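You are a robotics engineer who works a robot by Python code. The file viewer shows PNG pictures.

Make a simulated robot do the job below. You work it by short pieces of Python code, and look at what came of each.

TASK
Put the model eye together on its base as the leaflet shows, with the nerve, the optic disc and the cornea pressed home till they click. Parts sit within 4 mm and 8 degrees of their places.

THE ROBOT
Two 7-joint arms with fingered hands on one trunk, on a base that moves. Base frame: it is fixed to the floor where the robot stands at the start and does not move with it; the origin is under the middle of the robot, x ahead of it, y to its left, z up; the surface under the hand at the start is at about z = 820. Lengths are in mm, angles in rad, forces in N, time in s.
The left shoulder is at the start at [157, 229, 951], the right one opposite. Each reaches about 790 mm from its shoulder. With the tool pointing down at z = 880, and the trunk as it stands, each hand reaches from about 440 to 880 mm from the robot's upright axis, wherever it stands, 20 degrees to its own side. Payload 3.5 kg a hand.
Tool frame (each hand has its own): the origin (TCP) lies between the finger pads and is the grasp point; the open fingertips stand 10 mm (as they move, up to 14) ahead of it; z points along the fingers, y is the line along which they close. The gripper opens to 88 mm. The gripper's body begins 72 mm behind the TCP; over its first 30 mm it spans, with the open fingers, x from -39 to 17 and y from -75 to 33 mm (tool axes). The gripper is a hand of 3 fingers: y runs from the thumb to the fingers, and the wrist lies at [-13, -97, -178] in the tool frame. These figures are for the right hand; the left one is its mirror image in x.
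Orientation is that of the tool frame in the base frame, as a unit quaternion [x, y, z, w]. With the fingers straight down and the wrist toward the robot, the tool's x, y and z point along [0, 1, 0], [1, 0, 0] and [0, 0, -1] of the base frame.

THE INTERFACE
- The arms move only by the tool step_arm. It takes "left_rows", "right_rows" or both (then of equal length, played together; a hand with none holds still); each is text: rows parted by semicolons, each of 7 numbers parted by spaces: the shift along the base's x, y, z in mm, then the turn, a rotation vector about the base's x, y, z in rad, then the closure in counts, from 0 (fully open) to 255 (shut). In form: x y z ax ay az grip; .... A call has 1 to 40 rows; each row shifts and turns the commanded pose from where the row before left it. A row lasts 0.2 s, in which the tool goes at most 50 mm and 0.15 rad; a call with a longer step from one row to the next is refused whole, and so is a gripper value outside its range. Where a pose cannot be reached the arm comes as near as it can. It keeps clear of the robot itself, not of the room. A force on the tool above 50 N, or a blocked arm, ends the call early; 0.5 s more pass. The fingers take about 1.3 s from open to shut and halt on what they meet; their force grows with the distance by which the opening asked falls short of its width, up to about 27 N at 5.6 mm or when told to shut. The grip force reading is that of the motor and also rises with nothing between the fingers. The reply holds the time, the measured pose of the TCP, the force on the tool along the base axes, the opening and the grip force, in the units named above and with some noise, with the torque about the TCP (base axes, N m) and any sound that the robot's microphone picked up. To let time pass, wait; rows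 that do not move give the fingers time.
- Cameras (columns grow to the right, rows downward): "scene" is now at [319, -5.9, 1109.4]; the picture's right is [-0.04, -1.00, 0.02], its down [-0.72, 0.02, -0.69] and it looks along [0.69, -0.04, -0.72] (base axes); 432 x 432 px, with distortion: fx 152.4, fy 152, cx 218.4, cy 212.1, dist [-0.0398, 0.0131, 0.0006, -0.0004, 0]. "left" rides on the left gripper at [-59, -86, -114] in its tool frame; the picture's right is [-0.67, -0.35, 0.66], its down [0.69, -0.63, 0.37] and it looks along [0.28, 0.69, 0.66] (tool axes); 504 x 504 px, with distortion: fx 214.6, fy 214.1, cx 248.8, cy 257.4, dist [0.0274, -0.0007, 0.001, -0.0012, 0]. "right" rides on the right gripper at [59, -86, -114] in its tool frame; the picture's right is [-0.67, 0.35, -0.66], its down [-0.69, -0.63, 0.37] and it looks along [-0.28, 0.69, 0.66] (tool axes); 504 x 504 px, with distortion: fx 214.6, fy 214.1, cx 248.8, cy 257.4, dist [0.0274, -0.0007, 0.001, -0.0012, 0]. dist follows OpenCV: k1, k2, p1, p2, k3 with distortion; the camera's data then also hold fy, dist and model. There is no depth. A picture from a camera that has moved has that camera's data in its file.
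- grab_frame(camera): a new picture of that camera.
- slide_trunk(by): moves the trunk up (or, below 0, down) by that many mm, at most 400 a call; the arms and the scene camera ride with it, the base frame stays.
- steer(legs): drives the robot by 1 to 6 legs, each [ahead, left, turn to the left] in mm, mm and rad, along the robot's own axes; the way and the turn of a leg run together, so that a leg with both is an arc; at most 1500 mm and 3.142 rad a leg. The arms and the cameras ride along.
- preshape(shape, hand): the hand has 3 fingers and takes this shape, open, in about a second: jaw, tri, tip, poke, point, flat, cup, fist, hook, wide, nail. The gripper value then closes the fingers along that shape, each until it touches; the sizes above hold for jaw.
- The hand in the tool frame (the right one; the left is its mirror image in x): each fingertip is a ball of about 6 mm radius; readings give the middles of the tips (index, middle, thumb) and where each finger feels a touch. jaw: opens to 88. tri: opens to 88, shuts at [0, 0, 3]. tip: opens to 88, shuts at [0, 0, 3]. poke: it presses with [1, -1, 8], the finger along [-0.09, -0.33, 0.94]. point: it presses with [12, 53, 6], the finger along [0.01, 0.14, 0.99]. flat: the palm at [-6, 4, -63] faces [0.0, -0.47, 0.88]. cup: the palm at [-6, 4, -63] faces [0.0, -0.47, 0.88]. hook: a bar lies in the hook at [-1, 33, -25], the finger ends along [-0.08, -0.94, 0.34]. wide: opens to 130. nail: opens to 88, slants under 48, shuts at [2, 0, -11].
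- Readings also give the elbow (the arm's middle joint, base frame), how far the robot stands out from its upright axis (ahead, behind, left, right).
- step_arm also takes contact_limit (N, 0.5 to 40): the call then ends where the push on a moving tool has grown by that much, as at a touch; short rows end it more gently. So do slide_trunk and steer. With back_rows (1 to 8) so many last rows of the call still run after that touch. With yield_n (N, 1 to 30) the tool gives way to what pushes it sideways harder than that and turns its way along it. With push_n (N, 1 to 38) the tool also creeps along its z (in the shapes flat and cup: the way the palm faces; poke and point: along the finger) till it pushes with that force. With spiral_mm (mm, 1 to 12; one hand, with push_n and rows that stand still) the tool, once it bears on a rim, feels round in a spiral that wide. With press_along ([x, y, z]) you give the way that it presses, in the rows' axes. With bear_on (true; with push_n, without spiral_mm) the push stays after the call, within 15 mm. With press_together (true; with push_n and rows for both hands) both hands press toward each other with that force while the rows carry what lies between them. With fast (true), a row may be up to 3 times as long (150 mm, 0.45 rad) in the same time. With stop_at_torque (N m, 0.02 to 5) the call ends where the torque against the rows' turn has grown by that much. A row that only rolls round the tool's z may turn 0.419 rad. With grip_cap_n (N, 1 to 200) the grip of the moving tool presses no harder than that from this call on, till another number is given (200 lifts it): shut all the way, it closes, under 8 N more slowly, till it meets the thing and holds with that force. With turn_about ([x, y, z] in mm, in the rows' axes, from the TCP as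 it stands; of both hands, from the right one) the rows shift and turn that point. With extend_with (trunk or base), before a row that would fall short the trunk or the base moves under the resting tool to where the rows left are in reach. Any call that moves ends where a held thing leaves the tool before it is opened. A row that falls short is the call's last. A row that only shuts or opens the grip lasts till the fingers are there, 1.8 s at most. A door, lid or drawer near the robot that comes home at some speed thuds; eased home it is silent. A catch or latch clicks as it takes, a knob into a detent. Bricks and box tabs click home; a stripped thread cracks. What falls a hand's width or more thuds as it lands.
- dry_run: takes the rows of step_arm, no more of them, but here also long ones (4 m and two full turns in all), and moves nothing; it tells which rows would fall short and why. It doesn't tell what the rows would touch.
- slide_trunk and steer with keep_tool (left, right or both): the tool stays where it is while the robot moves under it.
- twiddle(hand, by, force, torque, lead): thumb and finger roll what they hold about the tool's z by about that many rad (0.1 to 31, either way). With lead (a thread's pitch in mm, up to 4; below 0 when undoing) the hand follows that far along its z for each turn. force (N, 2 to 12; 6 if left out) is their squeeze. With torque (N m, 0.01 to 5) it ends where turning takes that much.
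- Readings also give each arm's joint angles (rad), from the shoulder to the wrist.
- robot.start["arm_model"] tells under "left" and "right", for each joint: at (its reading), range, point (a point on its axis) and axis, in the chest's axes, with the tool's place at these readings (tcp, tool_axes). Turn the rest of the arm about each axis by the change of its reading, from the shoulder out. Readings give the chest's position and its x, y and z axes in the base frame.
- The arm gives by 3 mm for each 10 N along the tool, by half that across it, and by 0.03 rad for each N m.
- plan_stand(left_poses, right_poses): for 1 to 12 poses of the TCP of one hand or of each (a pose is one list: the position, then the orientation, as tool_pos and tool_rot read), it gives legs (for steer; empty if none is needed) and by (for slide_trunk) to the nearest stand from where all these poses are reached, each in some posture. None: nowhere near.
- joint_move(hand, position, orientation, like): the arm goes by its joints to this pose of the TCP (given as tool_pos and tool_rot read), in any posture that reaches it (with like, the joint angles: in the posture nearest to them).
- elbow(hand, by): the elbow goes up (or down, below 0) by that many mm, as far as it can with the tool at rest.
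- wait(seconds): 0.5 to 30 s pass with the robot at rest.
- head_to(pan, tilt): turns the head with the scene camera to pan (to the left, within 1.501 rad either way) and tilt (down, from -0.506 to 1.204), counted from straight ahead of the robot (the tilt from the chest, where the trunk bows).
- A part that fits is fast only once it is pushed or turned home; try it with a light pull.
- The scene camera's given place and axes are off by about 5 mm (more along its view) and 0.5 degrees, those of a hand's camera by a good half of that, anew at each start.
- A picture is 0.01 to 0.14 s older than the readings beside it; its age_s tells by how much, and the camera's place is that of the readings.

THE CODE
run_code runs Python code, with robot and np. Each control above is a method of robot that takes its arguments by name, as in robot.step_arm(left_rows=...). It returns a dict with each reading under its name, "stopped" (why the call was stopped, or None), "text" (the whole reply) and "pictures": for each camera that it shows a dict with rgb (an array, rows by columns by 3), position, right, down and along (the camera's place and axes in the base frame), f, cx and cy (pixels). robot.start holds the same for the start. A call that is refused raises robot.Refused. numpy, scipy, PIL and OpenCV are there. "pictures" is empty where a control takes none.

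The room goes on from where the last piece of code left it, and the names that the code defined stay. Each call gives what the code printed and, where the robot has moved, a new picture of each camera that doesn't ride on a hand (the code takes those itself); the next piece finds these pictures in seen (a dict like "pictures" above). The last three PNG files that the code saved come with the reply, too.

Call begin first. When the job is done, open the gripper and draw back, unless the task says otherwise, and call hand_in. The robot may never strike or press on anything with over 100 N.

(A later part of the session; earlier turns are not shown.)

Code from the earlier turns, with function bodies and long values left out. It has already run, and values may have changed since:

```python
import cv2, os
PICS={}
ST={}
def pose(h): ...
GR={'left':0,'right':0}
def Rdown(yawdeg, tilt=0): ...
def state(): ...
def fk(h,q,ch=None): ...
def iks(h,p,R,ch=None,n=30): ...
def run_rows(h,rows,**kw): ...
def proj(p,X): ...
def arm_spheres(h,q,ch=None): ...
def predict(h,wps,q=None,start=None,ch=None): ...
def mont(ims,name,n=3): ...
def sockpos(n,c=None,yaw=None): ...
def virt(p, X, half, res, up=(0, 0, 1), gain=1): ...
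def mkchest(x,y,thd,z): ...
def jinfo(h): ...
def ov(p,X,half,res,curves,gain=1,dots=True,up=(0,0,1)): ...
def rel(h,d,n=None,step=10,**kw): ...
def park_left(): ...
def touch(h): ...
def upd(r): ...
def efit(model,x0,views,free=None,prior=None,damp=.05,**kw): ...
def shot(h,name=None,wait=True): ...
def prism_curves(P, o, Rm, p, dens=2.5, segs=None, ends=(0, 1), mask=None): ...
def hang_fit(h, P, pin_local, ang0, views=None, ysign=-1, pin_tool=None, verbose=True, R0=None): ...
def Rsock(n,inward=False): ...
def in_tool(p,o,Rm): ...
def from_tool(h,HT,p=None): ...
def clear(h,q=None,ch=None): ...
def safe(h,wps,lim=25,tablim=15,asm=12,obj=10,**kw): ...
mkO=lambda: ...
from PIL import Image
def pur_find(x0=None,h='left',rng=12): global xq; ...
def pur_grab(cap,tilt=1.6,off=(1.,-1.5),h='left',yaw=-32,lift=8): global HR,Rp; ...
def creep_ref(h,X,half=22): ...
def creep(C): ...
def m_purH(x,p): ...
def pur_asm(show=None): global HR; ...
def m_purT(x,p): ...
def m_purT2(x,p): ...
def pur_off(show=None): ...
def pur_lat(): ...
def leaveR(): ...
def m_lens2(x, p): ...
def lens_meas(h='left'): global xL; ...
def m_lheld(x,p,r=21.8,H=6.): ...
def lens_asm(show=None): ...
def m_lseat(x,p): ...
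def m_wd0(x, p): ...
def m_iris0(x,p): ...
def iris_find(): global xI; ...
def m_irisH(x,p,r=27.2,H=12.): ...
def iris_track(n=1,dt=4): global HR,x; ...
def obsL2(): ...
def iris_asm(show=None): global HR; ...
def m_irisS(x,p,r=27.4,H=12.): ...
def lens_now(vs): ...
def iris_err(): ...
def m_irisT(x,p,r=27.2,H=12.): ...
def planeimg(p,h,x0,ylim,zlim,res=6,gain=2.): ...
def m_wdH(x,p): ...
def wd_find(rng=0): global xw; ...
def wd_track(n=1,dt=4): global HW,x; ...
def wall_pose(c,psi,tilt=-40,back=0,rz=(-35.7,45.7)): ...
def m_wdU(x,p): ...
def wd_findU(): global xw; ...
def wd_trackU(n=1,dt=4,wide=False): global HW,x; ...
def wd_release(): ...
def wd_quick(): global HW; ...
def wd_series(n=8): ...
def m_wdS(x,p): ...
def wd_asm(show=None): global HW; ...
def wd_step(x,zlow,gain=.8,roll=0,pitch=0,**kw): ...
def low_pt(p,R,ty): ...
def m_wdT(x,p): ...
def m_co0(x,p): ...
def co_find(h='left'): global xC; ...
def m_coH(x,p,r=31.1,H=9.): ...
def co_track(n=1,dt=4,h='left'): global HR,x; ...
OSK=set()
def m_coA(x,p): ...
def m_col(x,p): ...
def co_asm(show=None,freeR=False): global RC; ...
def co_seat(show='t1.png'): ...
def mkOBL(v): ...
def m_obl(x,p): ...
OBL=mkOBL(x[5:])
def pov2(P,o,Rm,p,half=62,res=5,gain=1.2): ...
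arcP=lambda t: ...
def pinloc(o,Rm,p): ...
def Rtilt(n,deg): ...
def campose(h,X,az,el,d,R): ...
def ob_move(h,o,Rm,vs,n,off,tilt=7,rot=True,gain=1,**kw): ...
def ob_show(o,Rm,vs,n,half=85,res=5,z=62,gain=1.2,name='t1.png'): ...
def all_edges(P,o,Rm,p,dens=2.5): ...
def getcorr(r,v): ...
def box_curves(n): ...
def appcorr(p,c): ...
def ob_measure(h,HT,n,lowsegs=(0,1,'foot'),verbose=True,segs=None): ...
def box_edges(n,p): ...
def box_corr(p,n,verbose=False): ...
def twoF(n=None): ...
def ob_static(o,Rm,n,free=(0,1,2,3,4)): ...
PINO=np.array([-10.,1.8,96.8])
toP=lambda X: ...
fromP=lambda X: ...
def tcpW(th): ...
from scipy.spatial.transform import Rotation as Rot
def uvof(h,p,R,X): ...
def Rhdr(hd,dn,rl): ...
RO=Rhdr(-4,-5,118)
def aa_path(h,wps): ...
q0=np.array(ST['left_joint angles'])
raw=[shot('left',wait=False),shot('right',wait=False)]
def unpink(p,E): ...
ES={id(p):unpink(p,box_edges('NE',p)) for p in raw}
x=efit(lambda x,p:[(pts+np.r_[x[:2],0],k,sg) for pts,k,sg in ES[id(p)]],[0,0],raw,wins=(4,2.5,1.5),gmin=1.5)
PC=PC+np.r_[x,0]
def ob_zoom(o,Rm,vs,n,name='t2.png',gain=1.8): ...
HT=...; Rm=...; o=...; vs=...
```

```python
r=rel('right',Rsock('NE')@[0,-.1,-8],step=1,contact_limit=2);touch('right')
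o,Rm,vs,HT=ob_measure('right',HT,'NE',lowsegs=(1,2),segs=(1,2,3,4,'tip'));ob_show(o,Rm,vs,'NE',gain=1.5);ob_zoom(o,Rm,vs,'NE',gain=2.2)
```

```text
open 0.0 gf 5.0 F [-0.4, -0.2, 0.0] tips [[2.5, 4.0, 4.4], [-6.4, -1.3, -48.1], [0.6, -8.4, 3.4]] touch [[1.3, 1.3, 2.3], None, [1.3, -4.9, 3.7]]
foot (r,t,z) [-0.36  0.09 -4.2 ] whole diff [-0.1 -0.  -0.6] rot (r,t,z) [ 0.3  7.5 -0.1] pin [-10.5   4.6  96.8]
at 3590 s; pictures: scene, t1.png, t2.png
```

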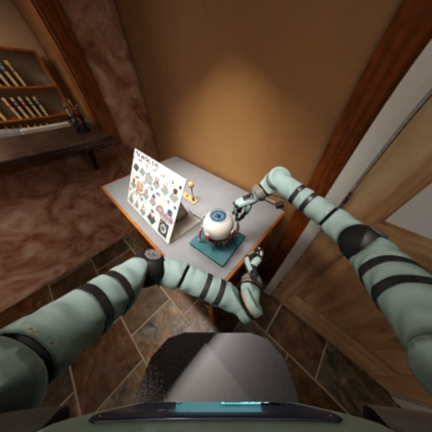

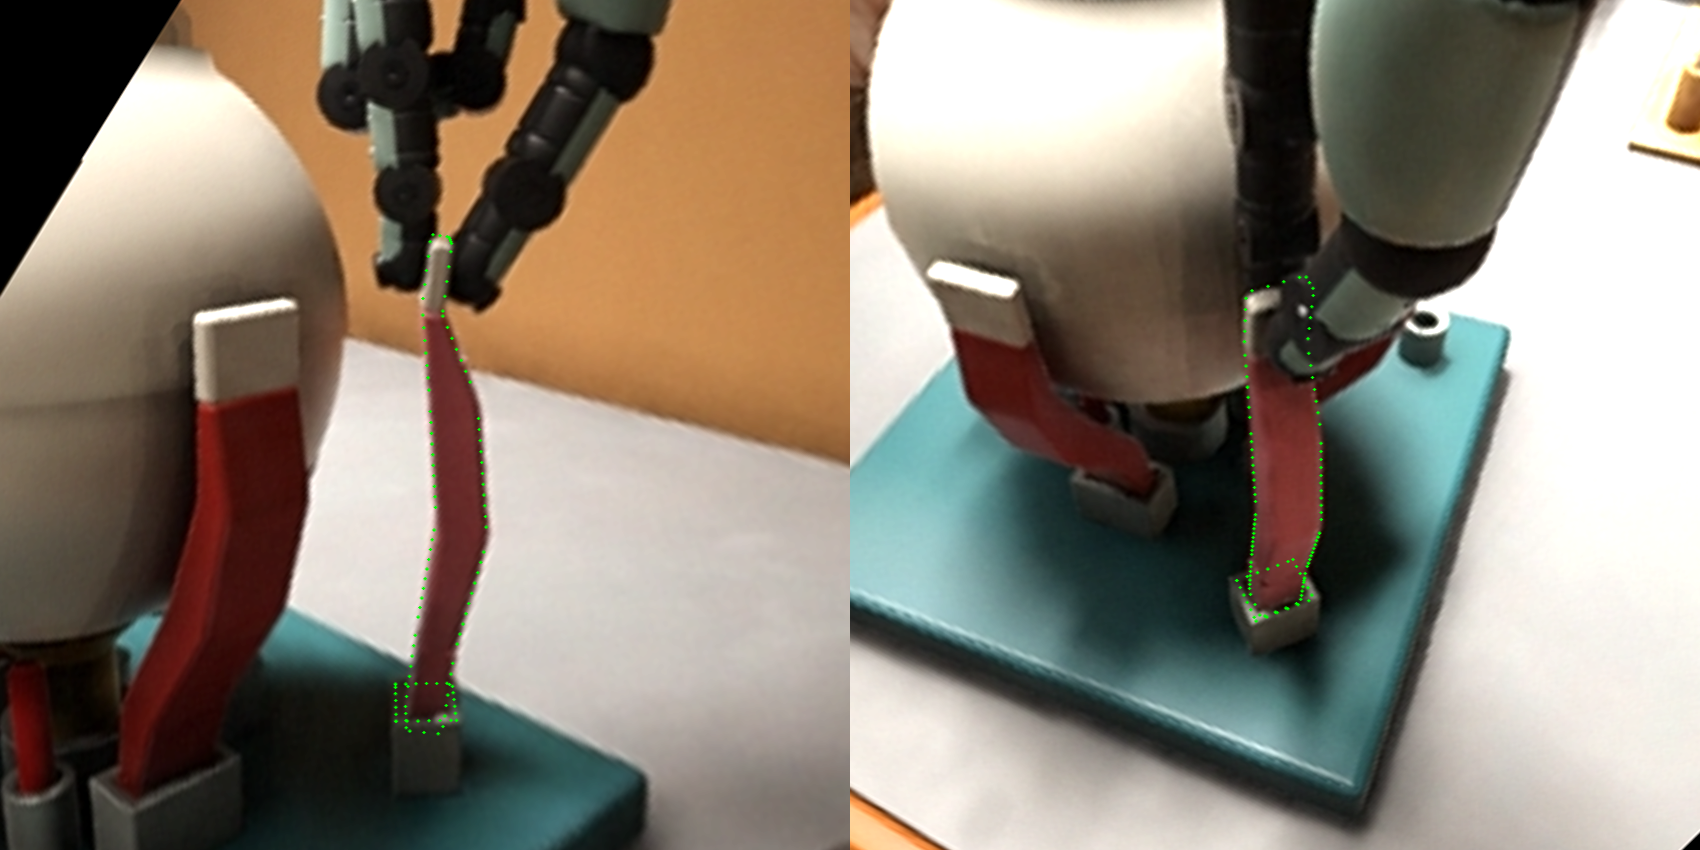

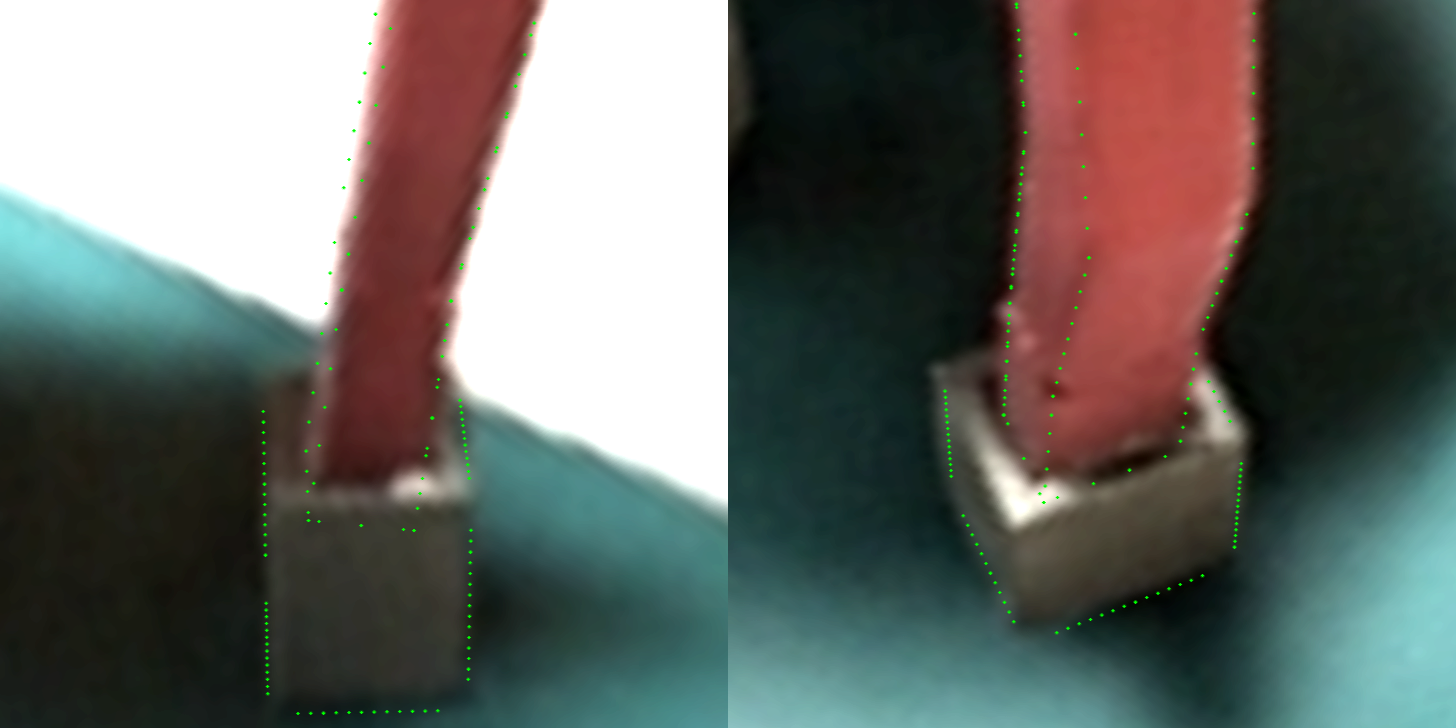

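```python
r=rel('right',Rsock('NE')@[-2.8,0,-1],step=1,contact_limit=2);touch('right')
r=rel('right',Rsock('NE')@[-.3,0,-4.5],step=1,contact_limit=2);touch('right')
o,Rm,vs,HT=ob_measure('right',HT,'NE',lowsegs=(1,2),segs=(1,2,3,4,'tip'));ob_show(o,Rm,vs,'NE',gain=1.5);ob_zoom(o,Rm,vs,'NE',gain=2.2)
```

```text
open 0.0 gf 4.7 F [0.0, 1.3, 0.2] tips [[2.5, 4.0, 4.4], [-6.4, -1.3, -48.1], [0.6, -8.4, 3.4]] touch [[0.6, 1.2, 2.6], None, [1.4, -4.3, 3.5]]
STOPPED: stopped in row 5 (right hand): the force on the tool changed by as much as was asked; the commanded pose now lies on the row's line, as far along as the tool got
   open 0.0 gf 5.2 F [0.4, 0.0, -0.4] tips [[1.7, 5.3, 3.4], [-6.4, -1.3, -48.1], [0.3, -7.0, 3.2]] touch [[0.8, 2.7, 4.0], None, [1.8, -2.9, 2.4]]
foot (r,t,z) [-0.15  0.01 -7.  ] whole diff [-0.  -0.  -0.5] rot (r,t,z) [ 0.   5.  -0.1] pin [-10.4   3.   94.9]
at 3593 s; pictures: scene, t1.png, t2.png
```

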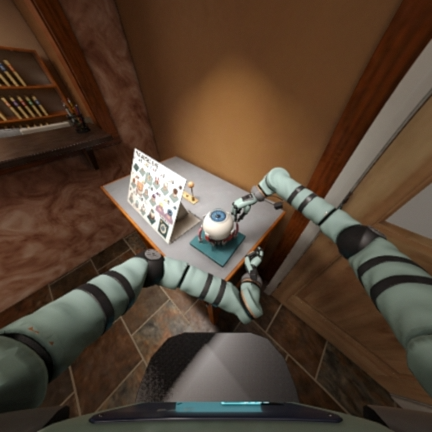

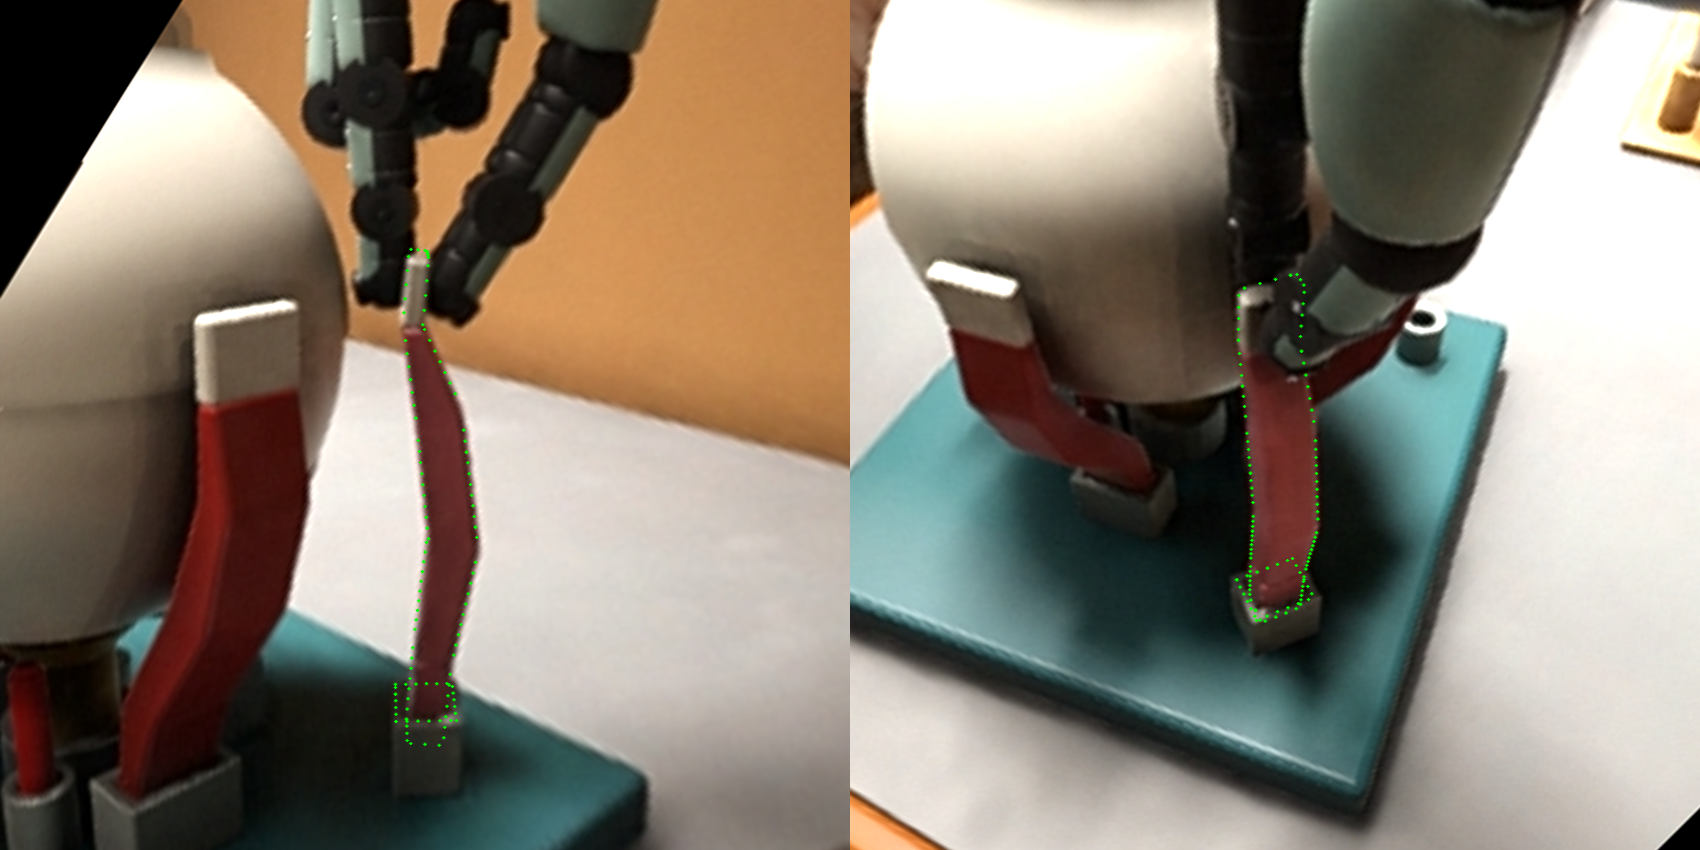

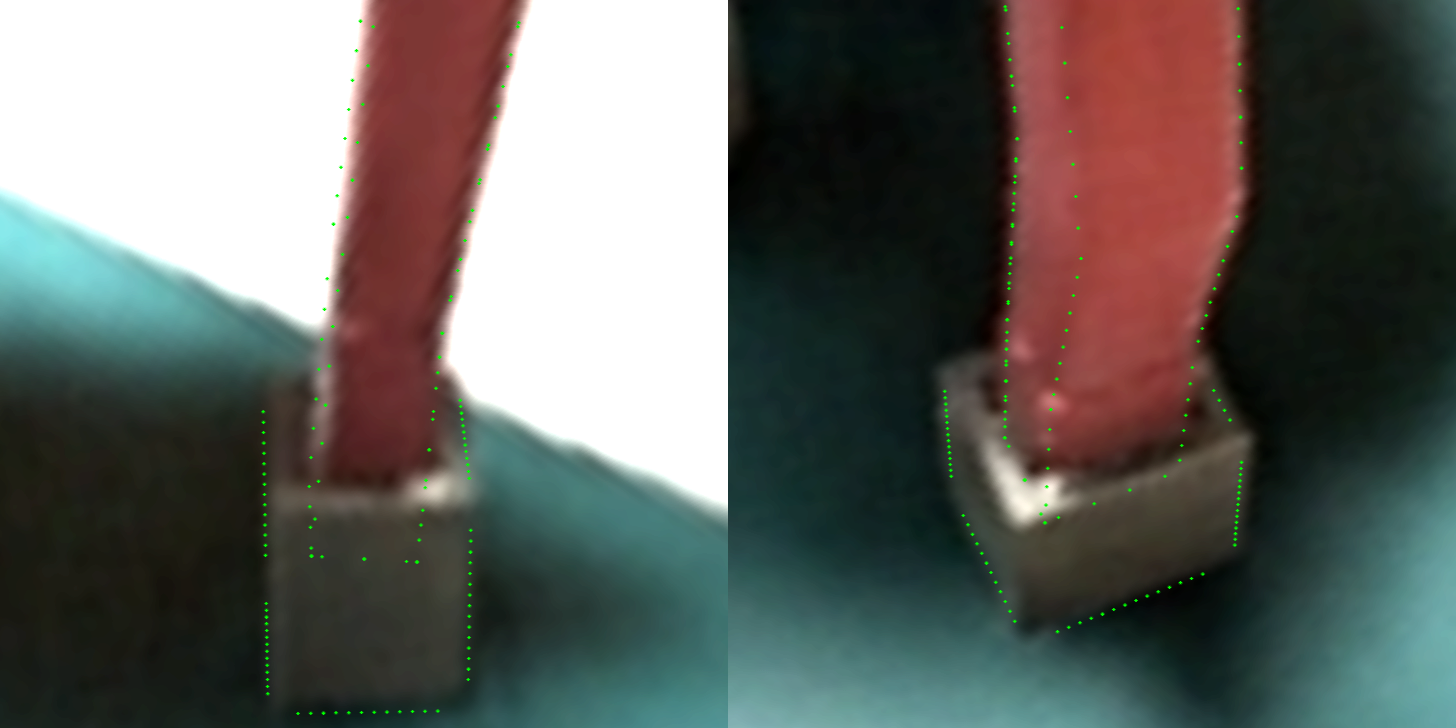

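```python
ro=Rsock('NE')[:,0]
rows=[list(ro*1.05+[0,0,.3])+[0,0,0,g] for g in (255,255,246,238)]+[[0,0,0,0,0,0,238]]*2
GR['right']=238;r=run_rows('right',rows);state();touch('right')
o,Rm,vs,HT=ob_measure('right',HT,'NE',lowsegs=(1,2),segs=(1,2,3,4,'tip'));ob_show(o,Rm,vs,'NE',gain=1.5)
```

```text
open 7.1 gf 0.0 F [-0.1, 0.8, 0.0] tips [[1.2, 12.1, 4.5], [-6.4, -1.3, -48.1], [0.3, -11.1, 2.7]] touch None
foot (r,t,z) [-3.5   1.3  -9.81] whole diff [ 1.6 -0.6  6. ] rot (r,t,z) [1.8 8.6 0.1] pin [-9.9  4.9 93.5]
at 3595 s; pictures: scene, t1.png
```

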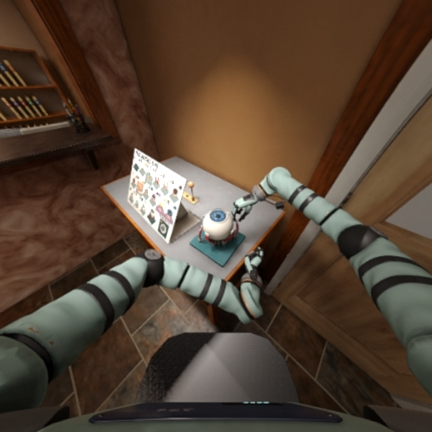

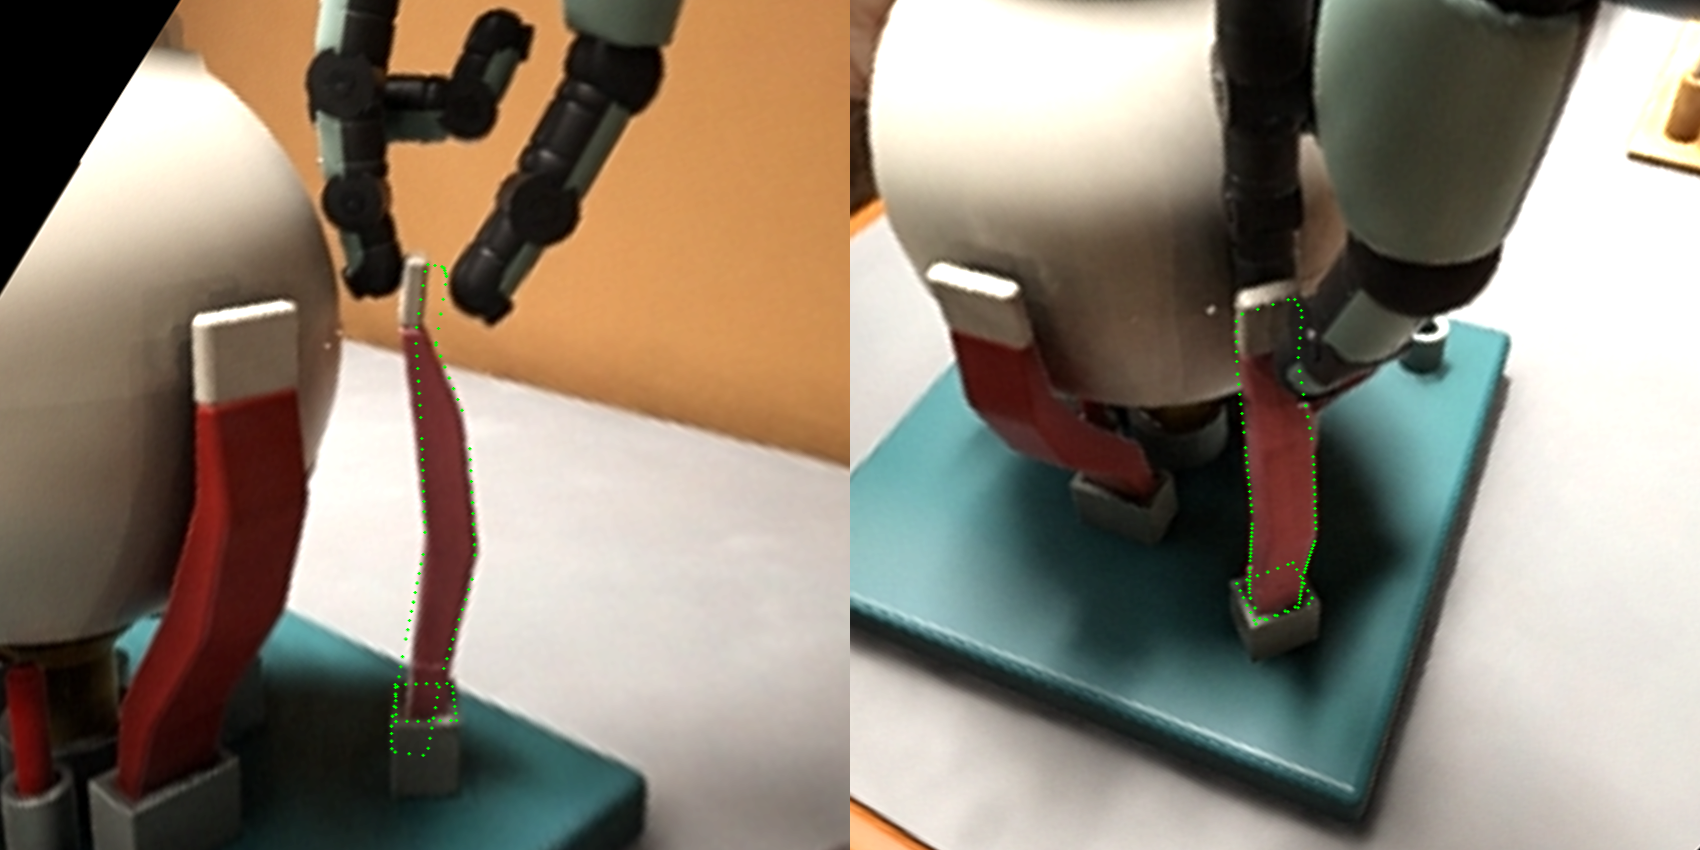

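```python
vprev=vs
r=rel('right',ro*1.0+[0,0,22],step=2,contact_limit=2.5);state();touch('right')
o0=sockpos('NE')+[0,0,-7];o,Rm,vs=ob_static(o0,Rtilt('NE',5),'NE');ob_show(o,Rm,vs,'NE',gain=1.5)
Xe=np.r_[PC[:2],935]
A=virt(raw[0],Xe+Rsock('NE')@[25,0,0],85,5,gain=1.6)[0];B=virt(shot('left'),Xe+Rsock('NE')@[25,0,0],85,5,gain=1.6)[0]
D=np.dstack([A.mean(2),B.mean(2),B.mean(2)]).astype(np.uint8);Image.fromarray(np.hstack([np.array(B),D])).save('t2.png')
```

```text
open 6.2 gf 0.1 F [0.8, 0.4, 1.0] tips [[0.9, 8.9, 3.2], [-7.0, -3.7, -39.9], [-0.1, -10.1, 2.9]] touch None
foot (r,t,z) [  0.2  -0.1 -17.3] rot [ 0.1 -0.5  0. ] score 15.2
at 3600 s; pictures: scene, t1.png, t2.png
```

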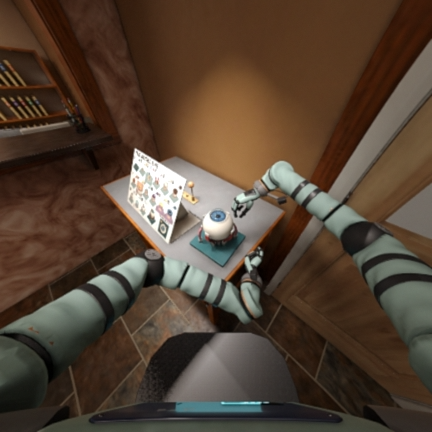

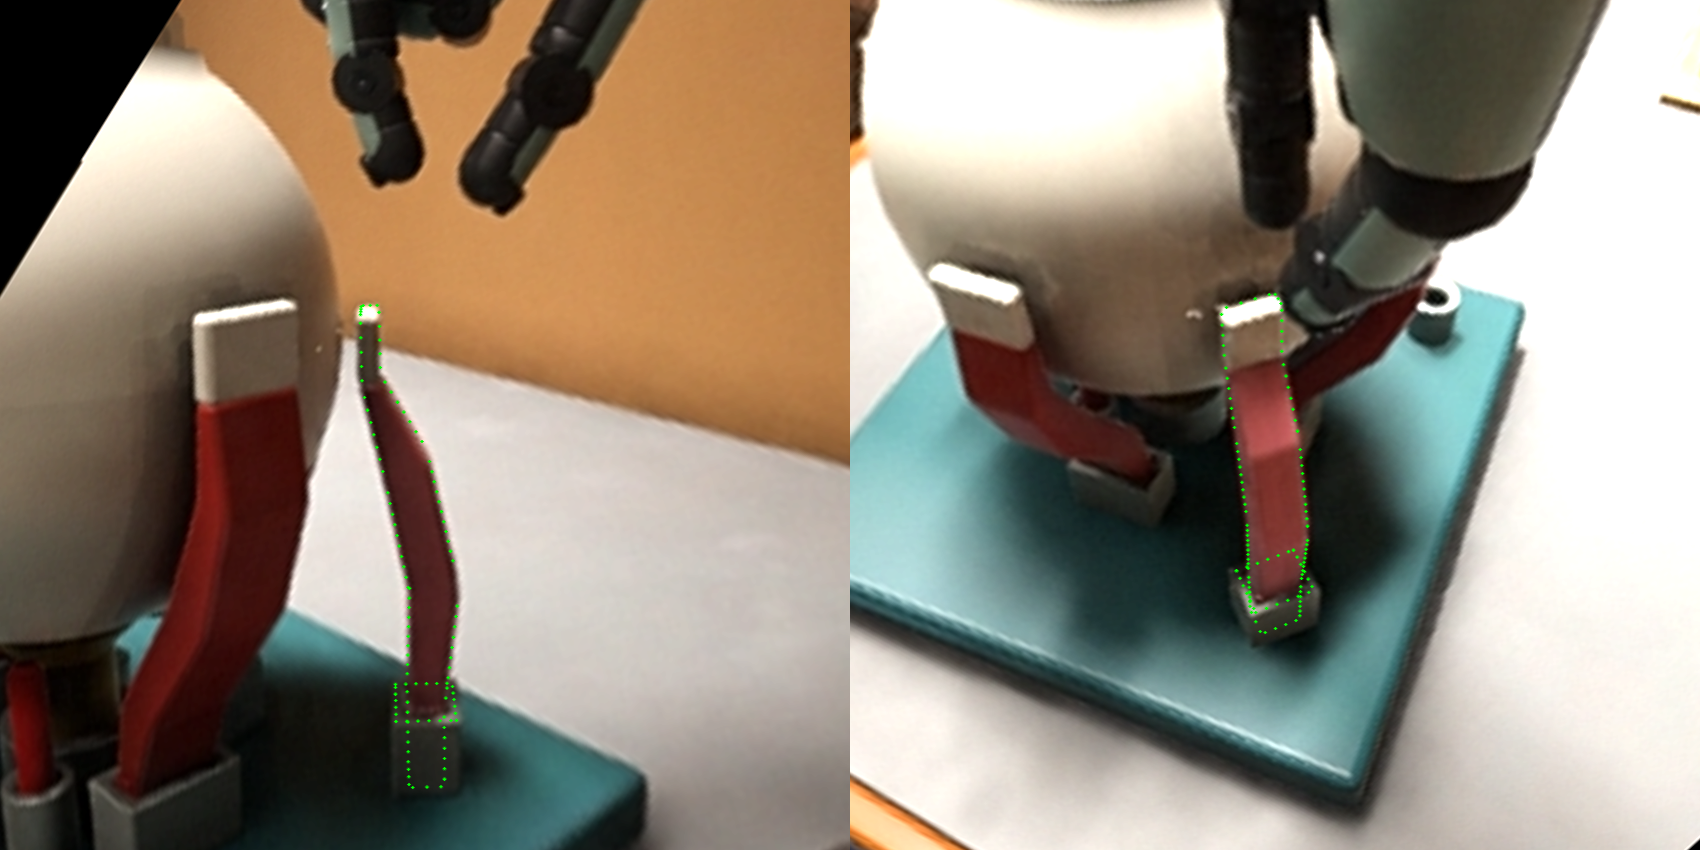

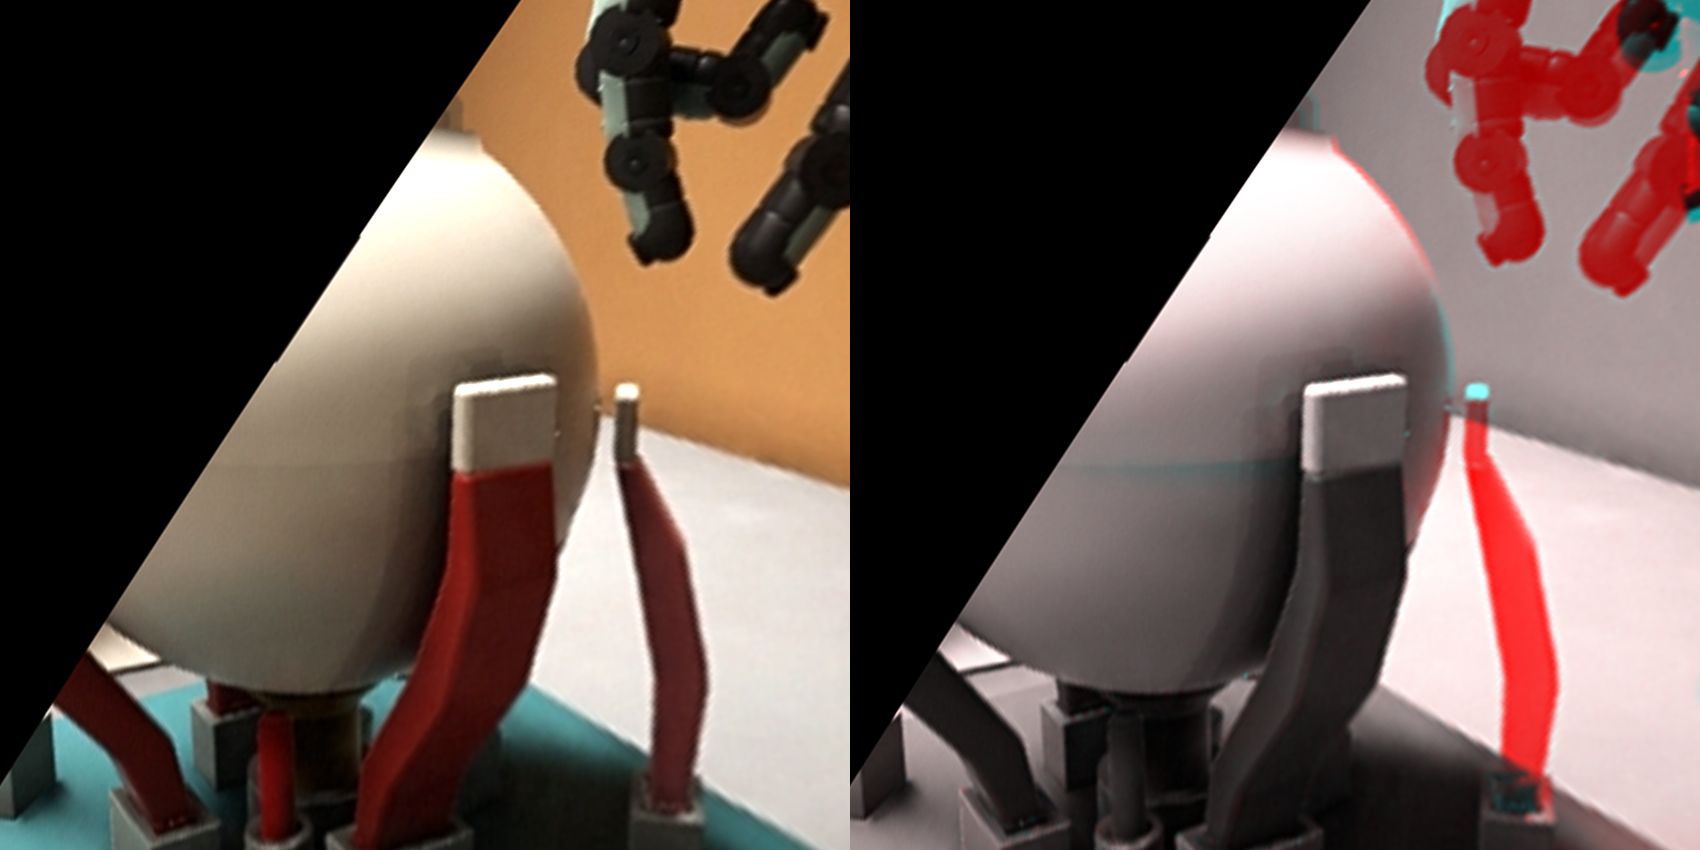

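```python
oNE,RNE=o.copy(),Rm.copy();PICS['ne_done']=vs
p,R=pose('right')
safe('right',[(p+Rsock('NE')@[20,0,50],R),([745,-520,1085],Rdown(125,8))],asm=-30,step=12);jinfo('right')
wps=[(np.array([660,-700,1000.]),RO),(np.array([620,-660,1100.]),Rhdr(0,-14,115)),(np.array([560,-470,1200.]),Rhdr(28,-20,110)),(np.array([442,-300,1245.]),Rhdr(53,-20,105))];print(predict('left',wps),aa_path('left',wps))
for w_ in wps: safe('left',[w_],step=20,astep=.08);jinfo('left')
qs=np.array(ST['left_joint angles'])
for s in np.linspace(0,1,9)[1:]:
    f=fk('left',qs+(q0-qs)*s);safe('left',[(f[0],Rot.from_matrix(f[1]))],step=25,astep=.1)
jinfo('left')
```

```text
right pos [745.1, -519.8, 1086.1] q [1.281, 0.888, -0.771, 1.403, 2.232, -1.447, -0.208] elb [792.2, -885.5, 1172.6] {'leaf': 178, 'wall': 64, 'tab': 286, 'counter': 929, 'asm': 75, 'obj': 311}
({'leaf': 130, 'wall': 241, 'tab': 70, 'counter': 694, 'asm': 72, 'obj': 345, 'err': 0.0}, array([ 0.989,  0.793, -0.696,  2.153,  0.454, -2.515, -2.232])) 104
left pos [658.7, -698.6, 1001.0] q [1.089, 0.08, -1.538, 1.904, 0.269, -2.061, -2.019] elb [336.4, -525.7, 1025.8] {'leaf': 205, 'wall': 266, 'tab': 135, 'counter': 876, 'asm': 97, 'obj': 427}
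left pos [620.4, -660.4, 1099.7] q [1.073, 0.175, -1.375, 2.162, 0.262, -2.271, -2.084] elb [317.2, -498.5, 1030.3] {'leaf': 203, 'wall': 307, 'tab': 148, 'counter': 850, 'asm': 84, 'obj': 424}
left pos [561.2, -468.6, 1200.4] q [1.049, 0.424, -0.977, 2.225, 0.34, -2.494, -2.182] elb [268.2, -445.4, 1049.5] {'leaf': 134, 'wall': 383, 'tab': 171, 'counter': 787, 'asm': 139, 'obj': 350}
left pos [442.7, -300.6, 1246.1] q [0.983, 0.778, -0.679, 2.171, 0.449, -2.531, -2.257] elb [171.1, -400.8, 1085.0] {'leaf': 187, 'wall': 499, 'tab': 204, 'counter': 698, 'asm': 182, 'obj': 387}
left pos [258.2, -274.8, 1240.9] q [2.1, 0.126, 1.553, 1.958, -0.141, -2.592, -0.581] elb [375.5, -513.5, 1323.4] {'leaf': 310, 'wall': 527, 'tab': 333, 'counter': 666, 'asm': 304, 'obj': 479}
at 3624 s; pictures: scene
```

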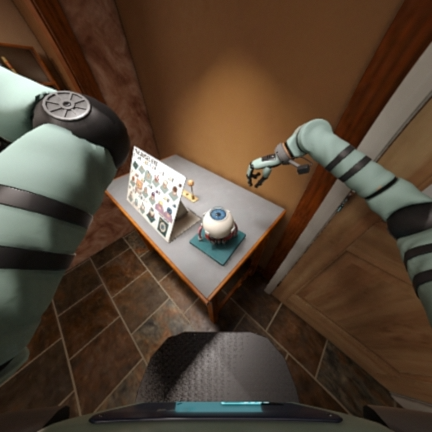

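```python
qs=np.array(ST['left_joint angles']);PO,rO=arm_spheres('right',ST['right_joint angles'])
for s in np.linspace(0,1,7):
    q=qs+(q0-qs)*s;c=clear('left',q);P,r=arm_spheres('left',q);print('  ',fk('left',q)[0].round(),fk('left',q)[2][3].round(),c['leaf'],c['asm'],c['tab'],round((np.linalg.norm(P[:,None]-PO[None],axis=2)-r[:,None]-rO[None]).min()))
p,R=pose('left')
for m,q,el in iks('left',p,R,None,20): print(round(m,2),np.round(q,2),np.round(el))
s=shot('scene');Image.fromarray(virt(s,np.r_[PC[:2],900],160,2.2,gain=1.2)[0]).save('t1.png') if isinstance(virt(s,np.r_[PC[:2],900],160,2.2)[0],np.ndarray) else virt(s,np.r_[PC[:2],900],160,2.2,gain=1.2)[0].save('t1.png')
```

```text
[ 254. -279. 1243.] [ 374. -512. 1324.] 310 304 333 315
   [ 183. -216. 1278.] [ 335. -449. 1279.] 283 288 329 339
   [ 129. -192. 1332.] [ 281. -404. 1230.] 291 297 324 354
   [ 125. -194. 1380.] [ 216. -380. 1187.] 321 332 308 355
   [ 170. -209. 1386.] [ 146. -374. 1155.] 365 379 276 357
   [ 229. -233. 1330.] [  77. -383. 1140.] 403 414 261 358
   [ 258. -275. 1230.] [  16. -403. 1143.] 310 391 264 359
0.67 [ 0.12  1.8   0.52  1.85  2.16 -1.43  0.69] [ -70. -472. 1268.]
0.66 [ 0.21  1.78  0.46  1.85  2.15 -1.47  0.71] [ -69. -468. 1262.]
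0.57 [ 1.78  2.   -1.26  1.94  2.17 -1.26  0.6 ] [ -75. -492. 1301.]
0.53 [ 2.25  0.13  1.71  1.94 -0.49 -2.26 -0.86] [ 368. -534. 1361.]
0.53 [ 2.23  0.13  1.69  1.94 -0.45 -2.3  -0.83] [ 369. -531. 1355.]
0.45 [ 0.8   1.19  0.4   1.89  2.2  -2.42  1.17] [  31. -397. 1143.]
0.34 [ 0.72  1.32  0.36  1.89 -2.52  2.17  2.66] [  -0. -408. 1163.]
0.22 [ 0.52  2.34 -0.32  1.87  2.55 -0.82  0.19] [ -50. -551. 1389.]
0.12 [ 0.44  2.44 -0.33  1.87 -0.82  0.74  2.79] [ -34. -565. 1410.]
0.05 [ 0.39  2.52 -0.35  1.86 -0.65  0.69  2.69] [ -21. -574. 1423.]
0.05 [-1.1   1.88  1.63  1.81  2.15 -1.28  0.61] [ -74. -491. 1297.]
0.05 [ 0.44  1.66  0.33  1.87 -2.    1.64  2.95] [ -58. -450. 1233.]
0.05 [ 0.4   2.5  -0.35  1.87  2.81 -0.7  -0.07] [ -24. -572. 1420.]
0.05 [ 0.4   2.5  -0.35  1.87  2.81 -0.7  -0.07] [ -24. -572. 1420.]
0.05 [ 0.4   2.5  -0.34  1.87  2.81 -0.7  -0.07] [ -24. -572. 1420.]
at 3625 s; pictures: scene, t1.png
```

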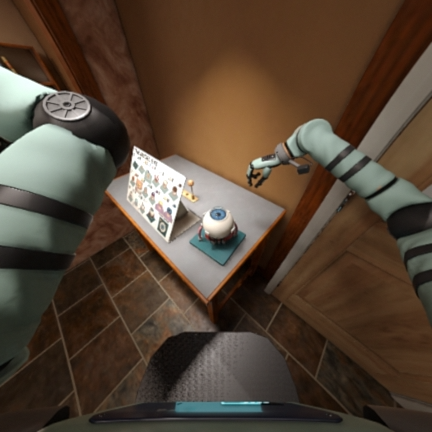

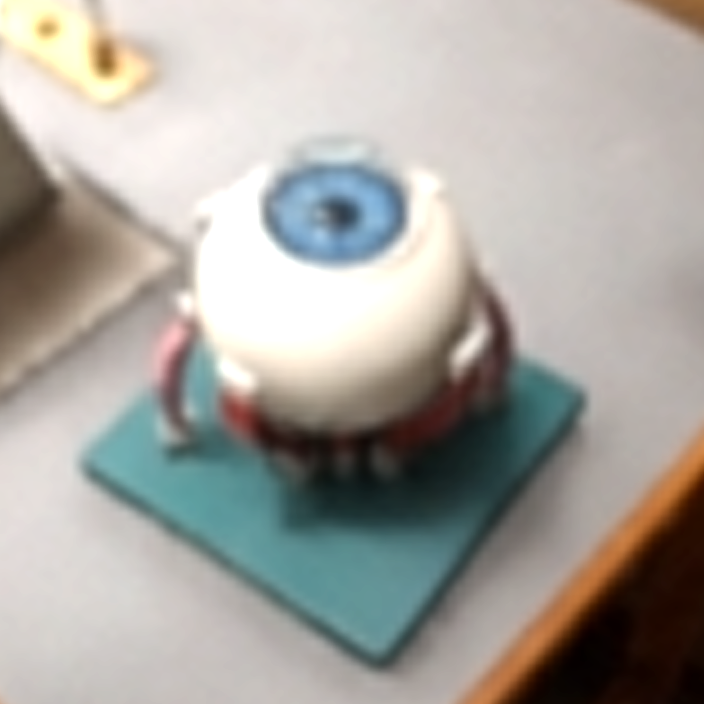

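```python
try:
    r=upd(robot.joint_move(hand='left',position=[float(x) for x in p],orientation=[float(x) for x in R.as_quat()],like=[0.6,1.45,0.3,1.88,2.15,-2.0,1.0]));print(r['stopped'],r['text'][:300])
except robot.Refused as e: print('refused',e)
jinfo('left');jinfo('right')
```

```text
None time: 3629.3
left_tool_pos: [257.3, -273.3, 1241.1]
left_tool_rot: [0.421, 0.903, 0.082, 0.035]
left_contact_force: [-0.7, -0.2, -0.5]
left_torque: [0.01, -0.01, 0.04]
left_opening: 80.4
left_finger_force: 0.1
left_shape: fist
left_fingertips: [[-5.3, -4.1, -49.3], [8.0, -5.9, -48.8], [-16.3, 15.2, 
left pos [257.3, -273.3, 1241.1] q [0.237, 1.751, 0.471, 1.857, 2.155, -1.525, 0.731] elb [-68.1, -465.9, 1252.5] {'leaf': 320, 'wall': 670, 'tab': 304, 'counter': 663, 'asm': 401, 'obj': 478}
right pos [743.0, -519.5, 1086.8] q [1.309, 0.909, -0.791, 1.41, 2.257, -1.44, -0.204] elb [798.9, -886.8, 1169.1] {'leaf': 176, 'wall': 64, 'tab': 286, 'counter': 927, 'asm': 74, 'obj': 310}
at 3629 s; pictures: scene
```

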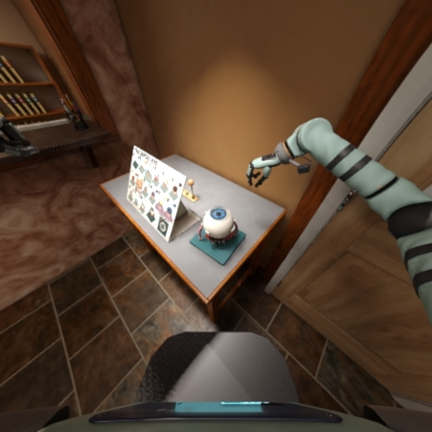

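```python
park_left();jinfo('left')
OSK=['gland'] if isinstance(OSK,list) else {'gland'}
G0=np.array([690.9,-175,931.6]);GS=np.r_[sockpos('gl')[:2],947]
for st in [(450,-905,78,1190),(490,-910,85,1190),(490,-910,85,1120),(520,-900,92,1190),(520,-900,92,1120),(560,-885,102,1120)]:
    ch=mkchest(*st)
    for X_,R_ in ((G0,Rdown(100)),(G0+[0,0,45],Rdown(100)),(GS,Rdown(125))):
        out=[s for s in iks('right',X_,R_,ch,12) if s[1][5]<.2]
        out=[(min(clear('right',s[1],ch)['wall'],60)/60*min(s[0],.5),s) for s in out];out.sort(key=lambda t:-t[0])
        print(st,X_.round(),(round(out[0][1][0],2),np.round(out[0][1][1],2),np.round(out[0][1][2]),clear('right',out[0][1][1],ch)) if out else None)
```

```text
left pos [436.5, -439.4, 1225.0] q [-0.134, 2.416, 0.661, 2.077, 2.295, -0.724, 0.632] elb [28.1, -514.7, 1411.8] {'leaf': 195, 'wall': 504, 'tab': 304, 'counter': 856, 'asm': 227, 'obj': 408}
(450, -905, 78, 1190) [ 691. -175.  932.] None
(450, -905, 78, 1190) [ 691. -175.  977.] None
(450, -905, 78, 1190) [ 669. -405.  947.] (np.float64(0.41), array([ 1.92,  0.9 , -2.15,  1.71,  1.74, -0.27,  0.41]), array([ 862., -665., 1301.]), {'leaf': 61, 'wall': 20, 'tab': 139, 'counter': 806, 'asm': -12, 'obj': 999})
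(490, -910, 85, 1190) [ 691. -175.  932.] None
(490, -910, 85, 1190) [ 691. -175.  977.] None
(490, -910, 85, 1190) [ 669. -405.  947.] (np.float64(0.08), array([ 2.13,  0.82, -2.49,  1.82,  0.31, -0.09,  1.99]), array([ 837., -626., 1348.]), {'leaf': 61, 'wall': 50, 'tab': 140, 'counter': 806, 'asm': -12, 'obj': 999})
(490, -910, 85, 1120) [ 691. -175.  932.] (np.float64(0.51), array([ 1.81,  0.5 , -1.89,  0.55,  2.3 , -0.85,  0.33]), array([ 766., -549., 1151.]), {'leaf': 45, 'wall': 128, 'tab': 124, 'counter': 589, 'asm': 101, 'obj': 999})
(490, -910, 85, 1120) [ 691. -175.  977.] (np.float64(0.51), array([ 1.66,  0.49, -0.98,  0.55,  1.57, -1.23,  0.47]), array([ 774., -550., 1129.]), {'leaf': 33, 'wall': 123, 'tab': 169, 'counter': 582, 'asm': 90, 'obj': 999})
(490, -910, 85, 1120) [ 669. -405.  947.] (np.float64(0.43), array([ 0.84,  0.27, -0.01,  1.94,  1.56, -2.43,  0.81]), array([ 796., -651.,  905.]), {'leaf': 61, 'wall': 86, 'tab': 26, 'counter': 806, 'asm': -12, 'obj': 999})
(520, -900, 92, 1190) [ 691. -175.  932.] (np.float64(0.64), array([ 1.57,  0.58, -1.77,  0.67,  1.96, -0.73,  0.52]), array([ 796., -534., 1187.]), {'leaf': 45, 'wall': 102, 'tab': 124, 'counter': 588, 'asm': 117, 'obj': 999})
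(520, -900, 92, 1190) [ 691. -175.  977.] (np.float64(0.71), array([ 1.39,  0.58, -0.96,  0.74,  1.41, -1.14,  0.61]), array([ 812., -540., 1154.]), {'leaf': 33, 'wall': 91, 'tab': 169, 'counter': 582, 'asm': 121, 'obj': 999})
(520, -900, 92, 1190) [ 669. -405.  947.] (np.float64(0.43), array([ 1.89,  1.13, -2.13,  2.  ,  1.04, -0.48,  1.28]), array([ 922., -603., 1303.]), {'leaf': 61, 'wall': -7, 'tab': 139, 'counter': 806, 'asm': -12, 'obj': 999})
(520, -900, 92, 1120) [ 691. -175.  932.] (np.float64(0.96), array([ 1.46,  0.74, -1.01,  0.99,  1.46, -1.23,  0.78]), array([ 847., -526., 1095.]), {'leaf': 45, 'wall': 73, 'tab': 124, 'counter': 588, 'asm': 104, 'obj': 999})
(520, -900, 92, 1120) [ 691. -175.  977.] (np.float64(0.96), array([ 1.71,  0.83, -1.43,  1.  ,  1.75, -1.09,  0.78]), array([ 848., -526., 1163.]), {'leaf': 33, 'wall': 73, 'tab': 169, 'counter': 582, 'asm': 134, 'obj': 999})
(520, -900, 92, 1120) [ 669. -405.  947.] (np.float64(0.05), array([ 0.77,  0.15,  0.13,  2.1 ,  1.71, -2.81,  1.07]), array([ 767., -628.,  882.]), {'leaf': 61, 'wall': 116, 'tab': 4, 'counter': 806, 'asm': -12, 'obj': 999})
(560, -885, 102, 1120) [ 691. -175.  932.] (np.float64(0.71), array([ 1.04,  0.3 ,  0.22,  1.35,  0.77, -1.94,  0.66]), array([ 767., -506.,  956.]), {'leaf': 45, 'wall': 106, 'tab': 77, 'counter': 588, 'asm': 13, 'obj': 999})
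(560, -885, 102, 1120) [ 691. -175.  977.] (np.float64(0.6), array([ 1.17,  0.2 ,  0.41,  1.35,  0.66, -2.08,  0.59]), array([ 729., -496.,  980.]), {'leaf': 33, 'wall': 107, 'tab': 101, 'counter': 582, 'asm': -20, 'obj': 999})
(560, -885, 102, 1120) [ 669. -405.  947.] (np.float64(0.07), array([ 0.64,  0.38,  0.09,  2.3 ,  1.84, -2.79,  1.36]), array([ 834., -587.,  878.]), {'leaf': 61, 'wall': 65, 'tab': 0, 'counter': 806, 'asm': -12, 'obj': 999})
at 3631 s; pictures: scene
```

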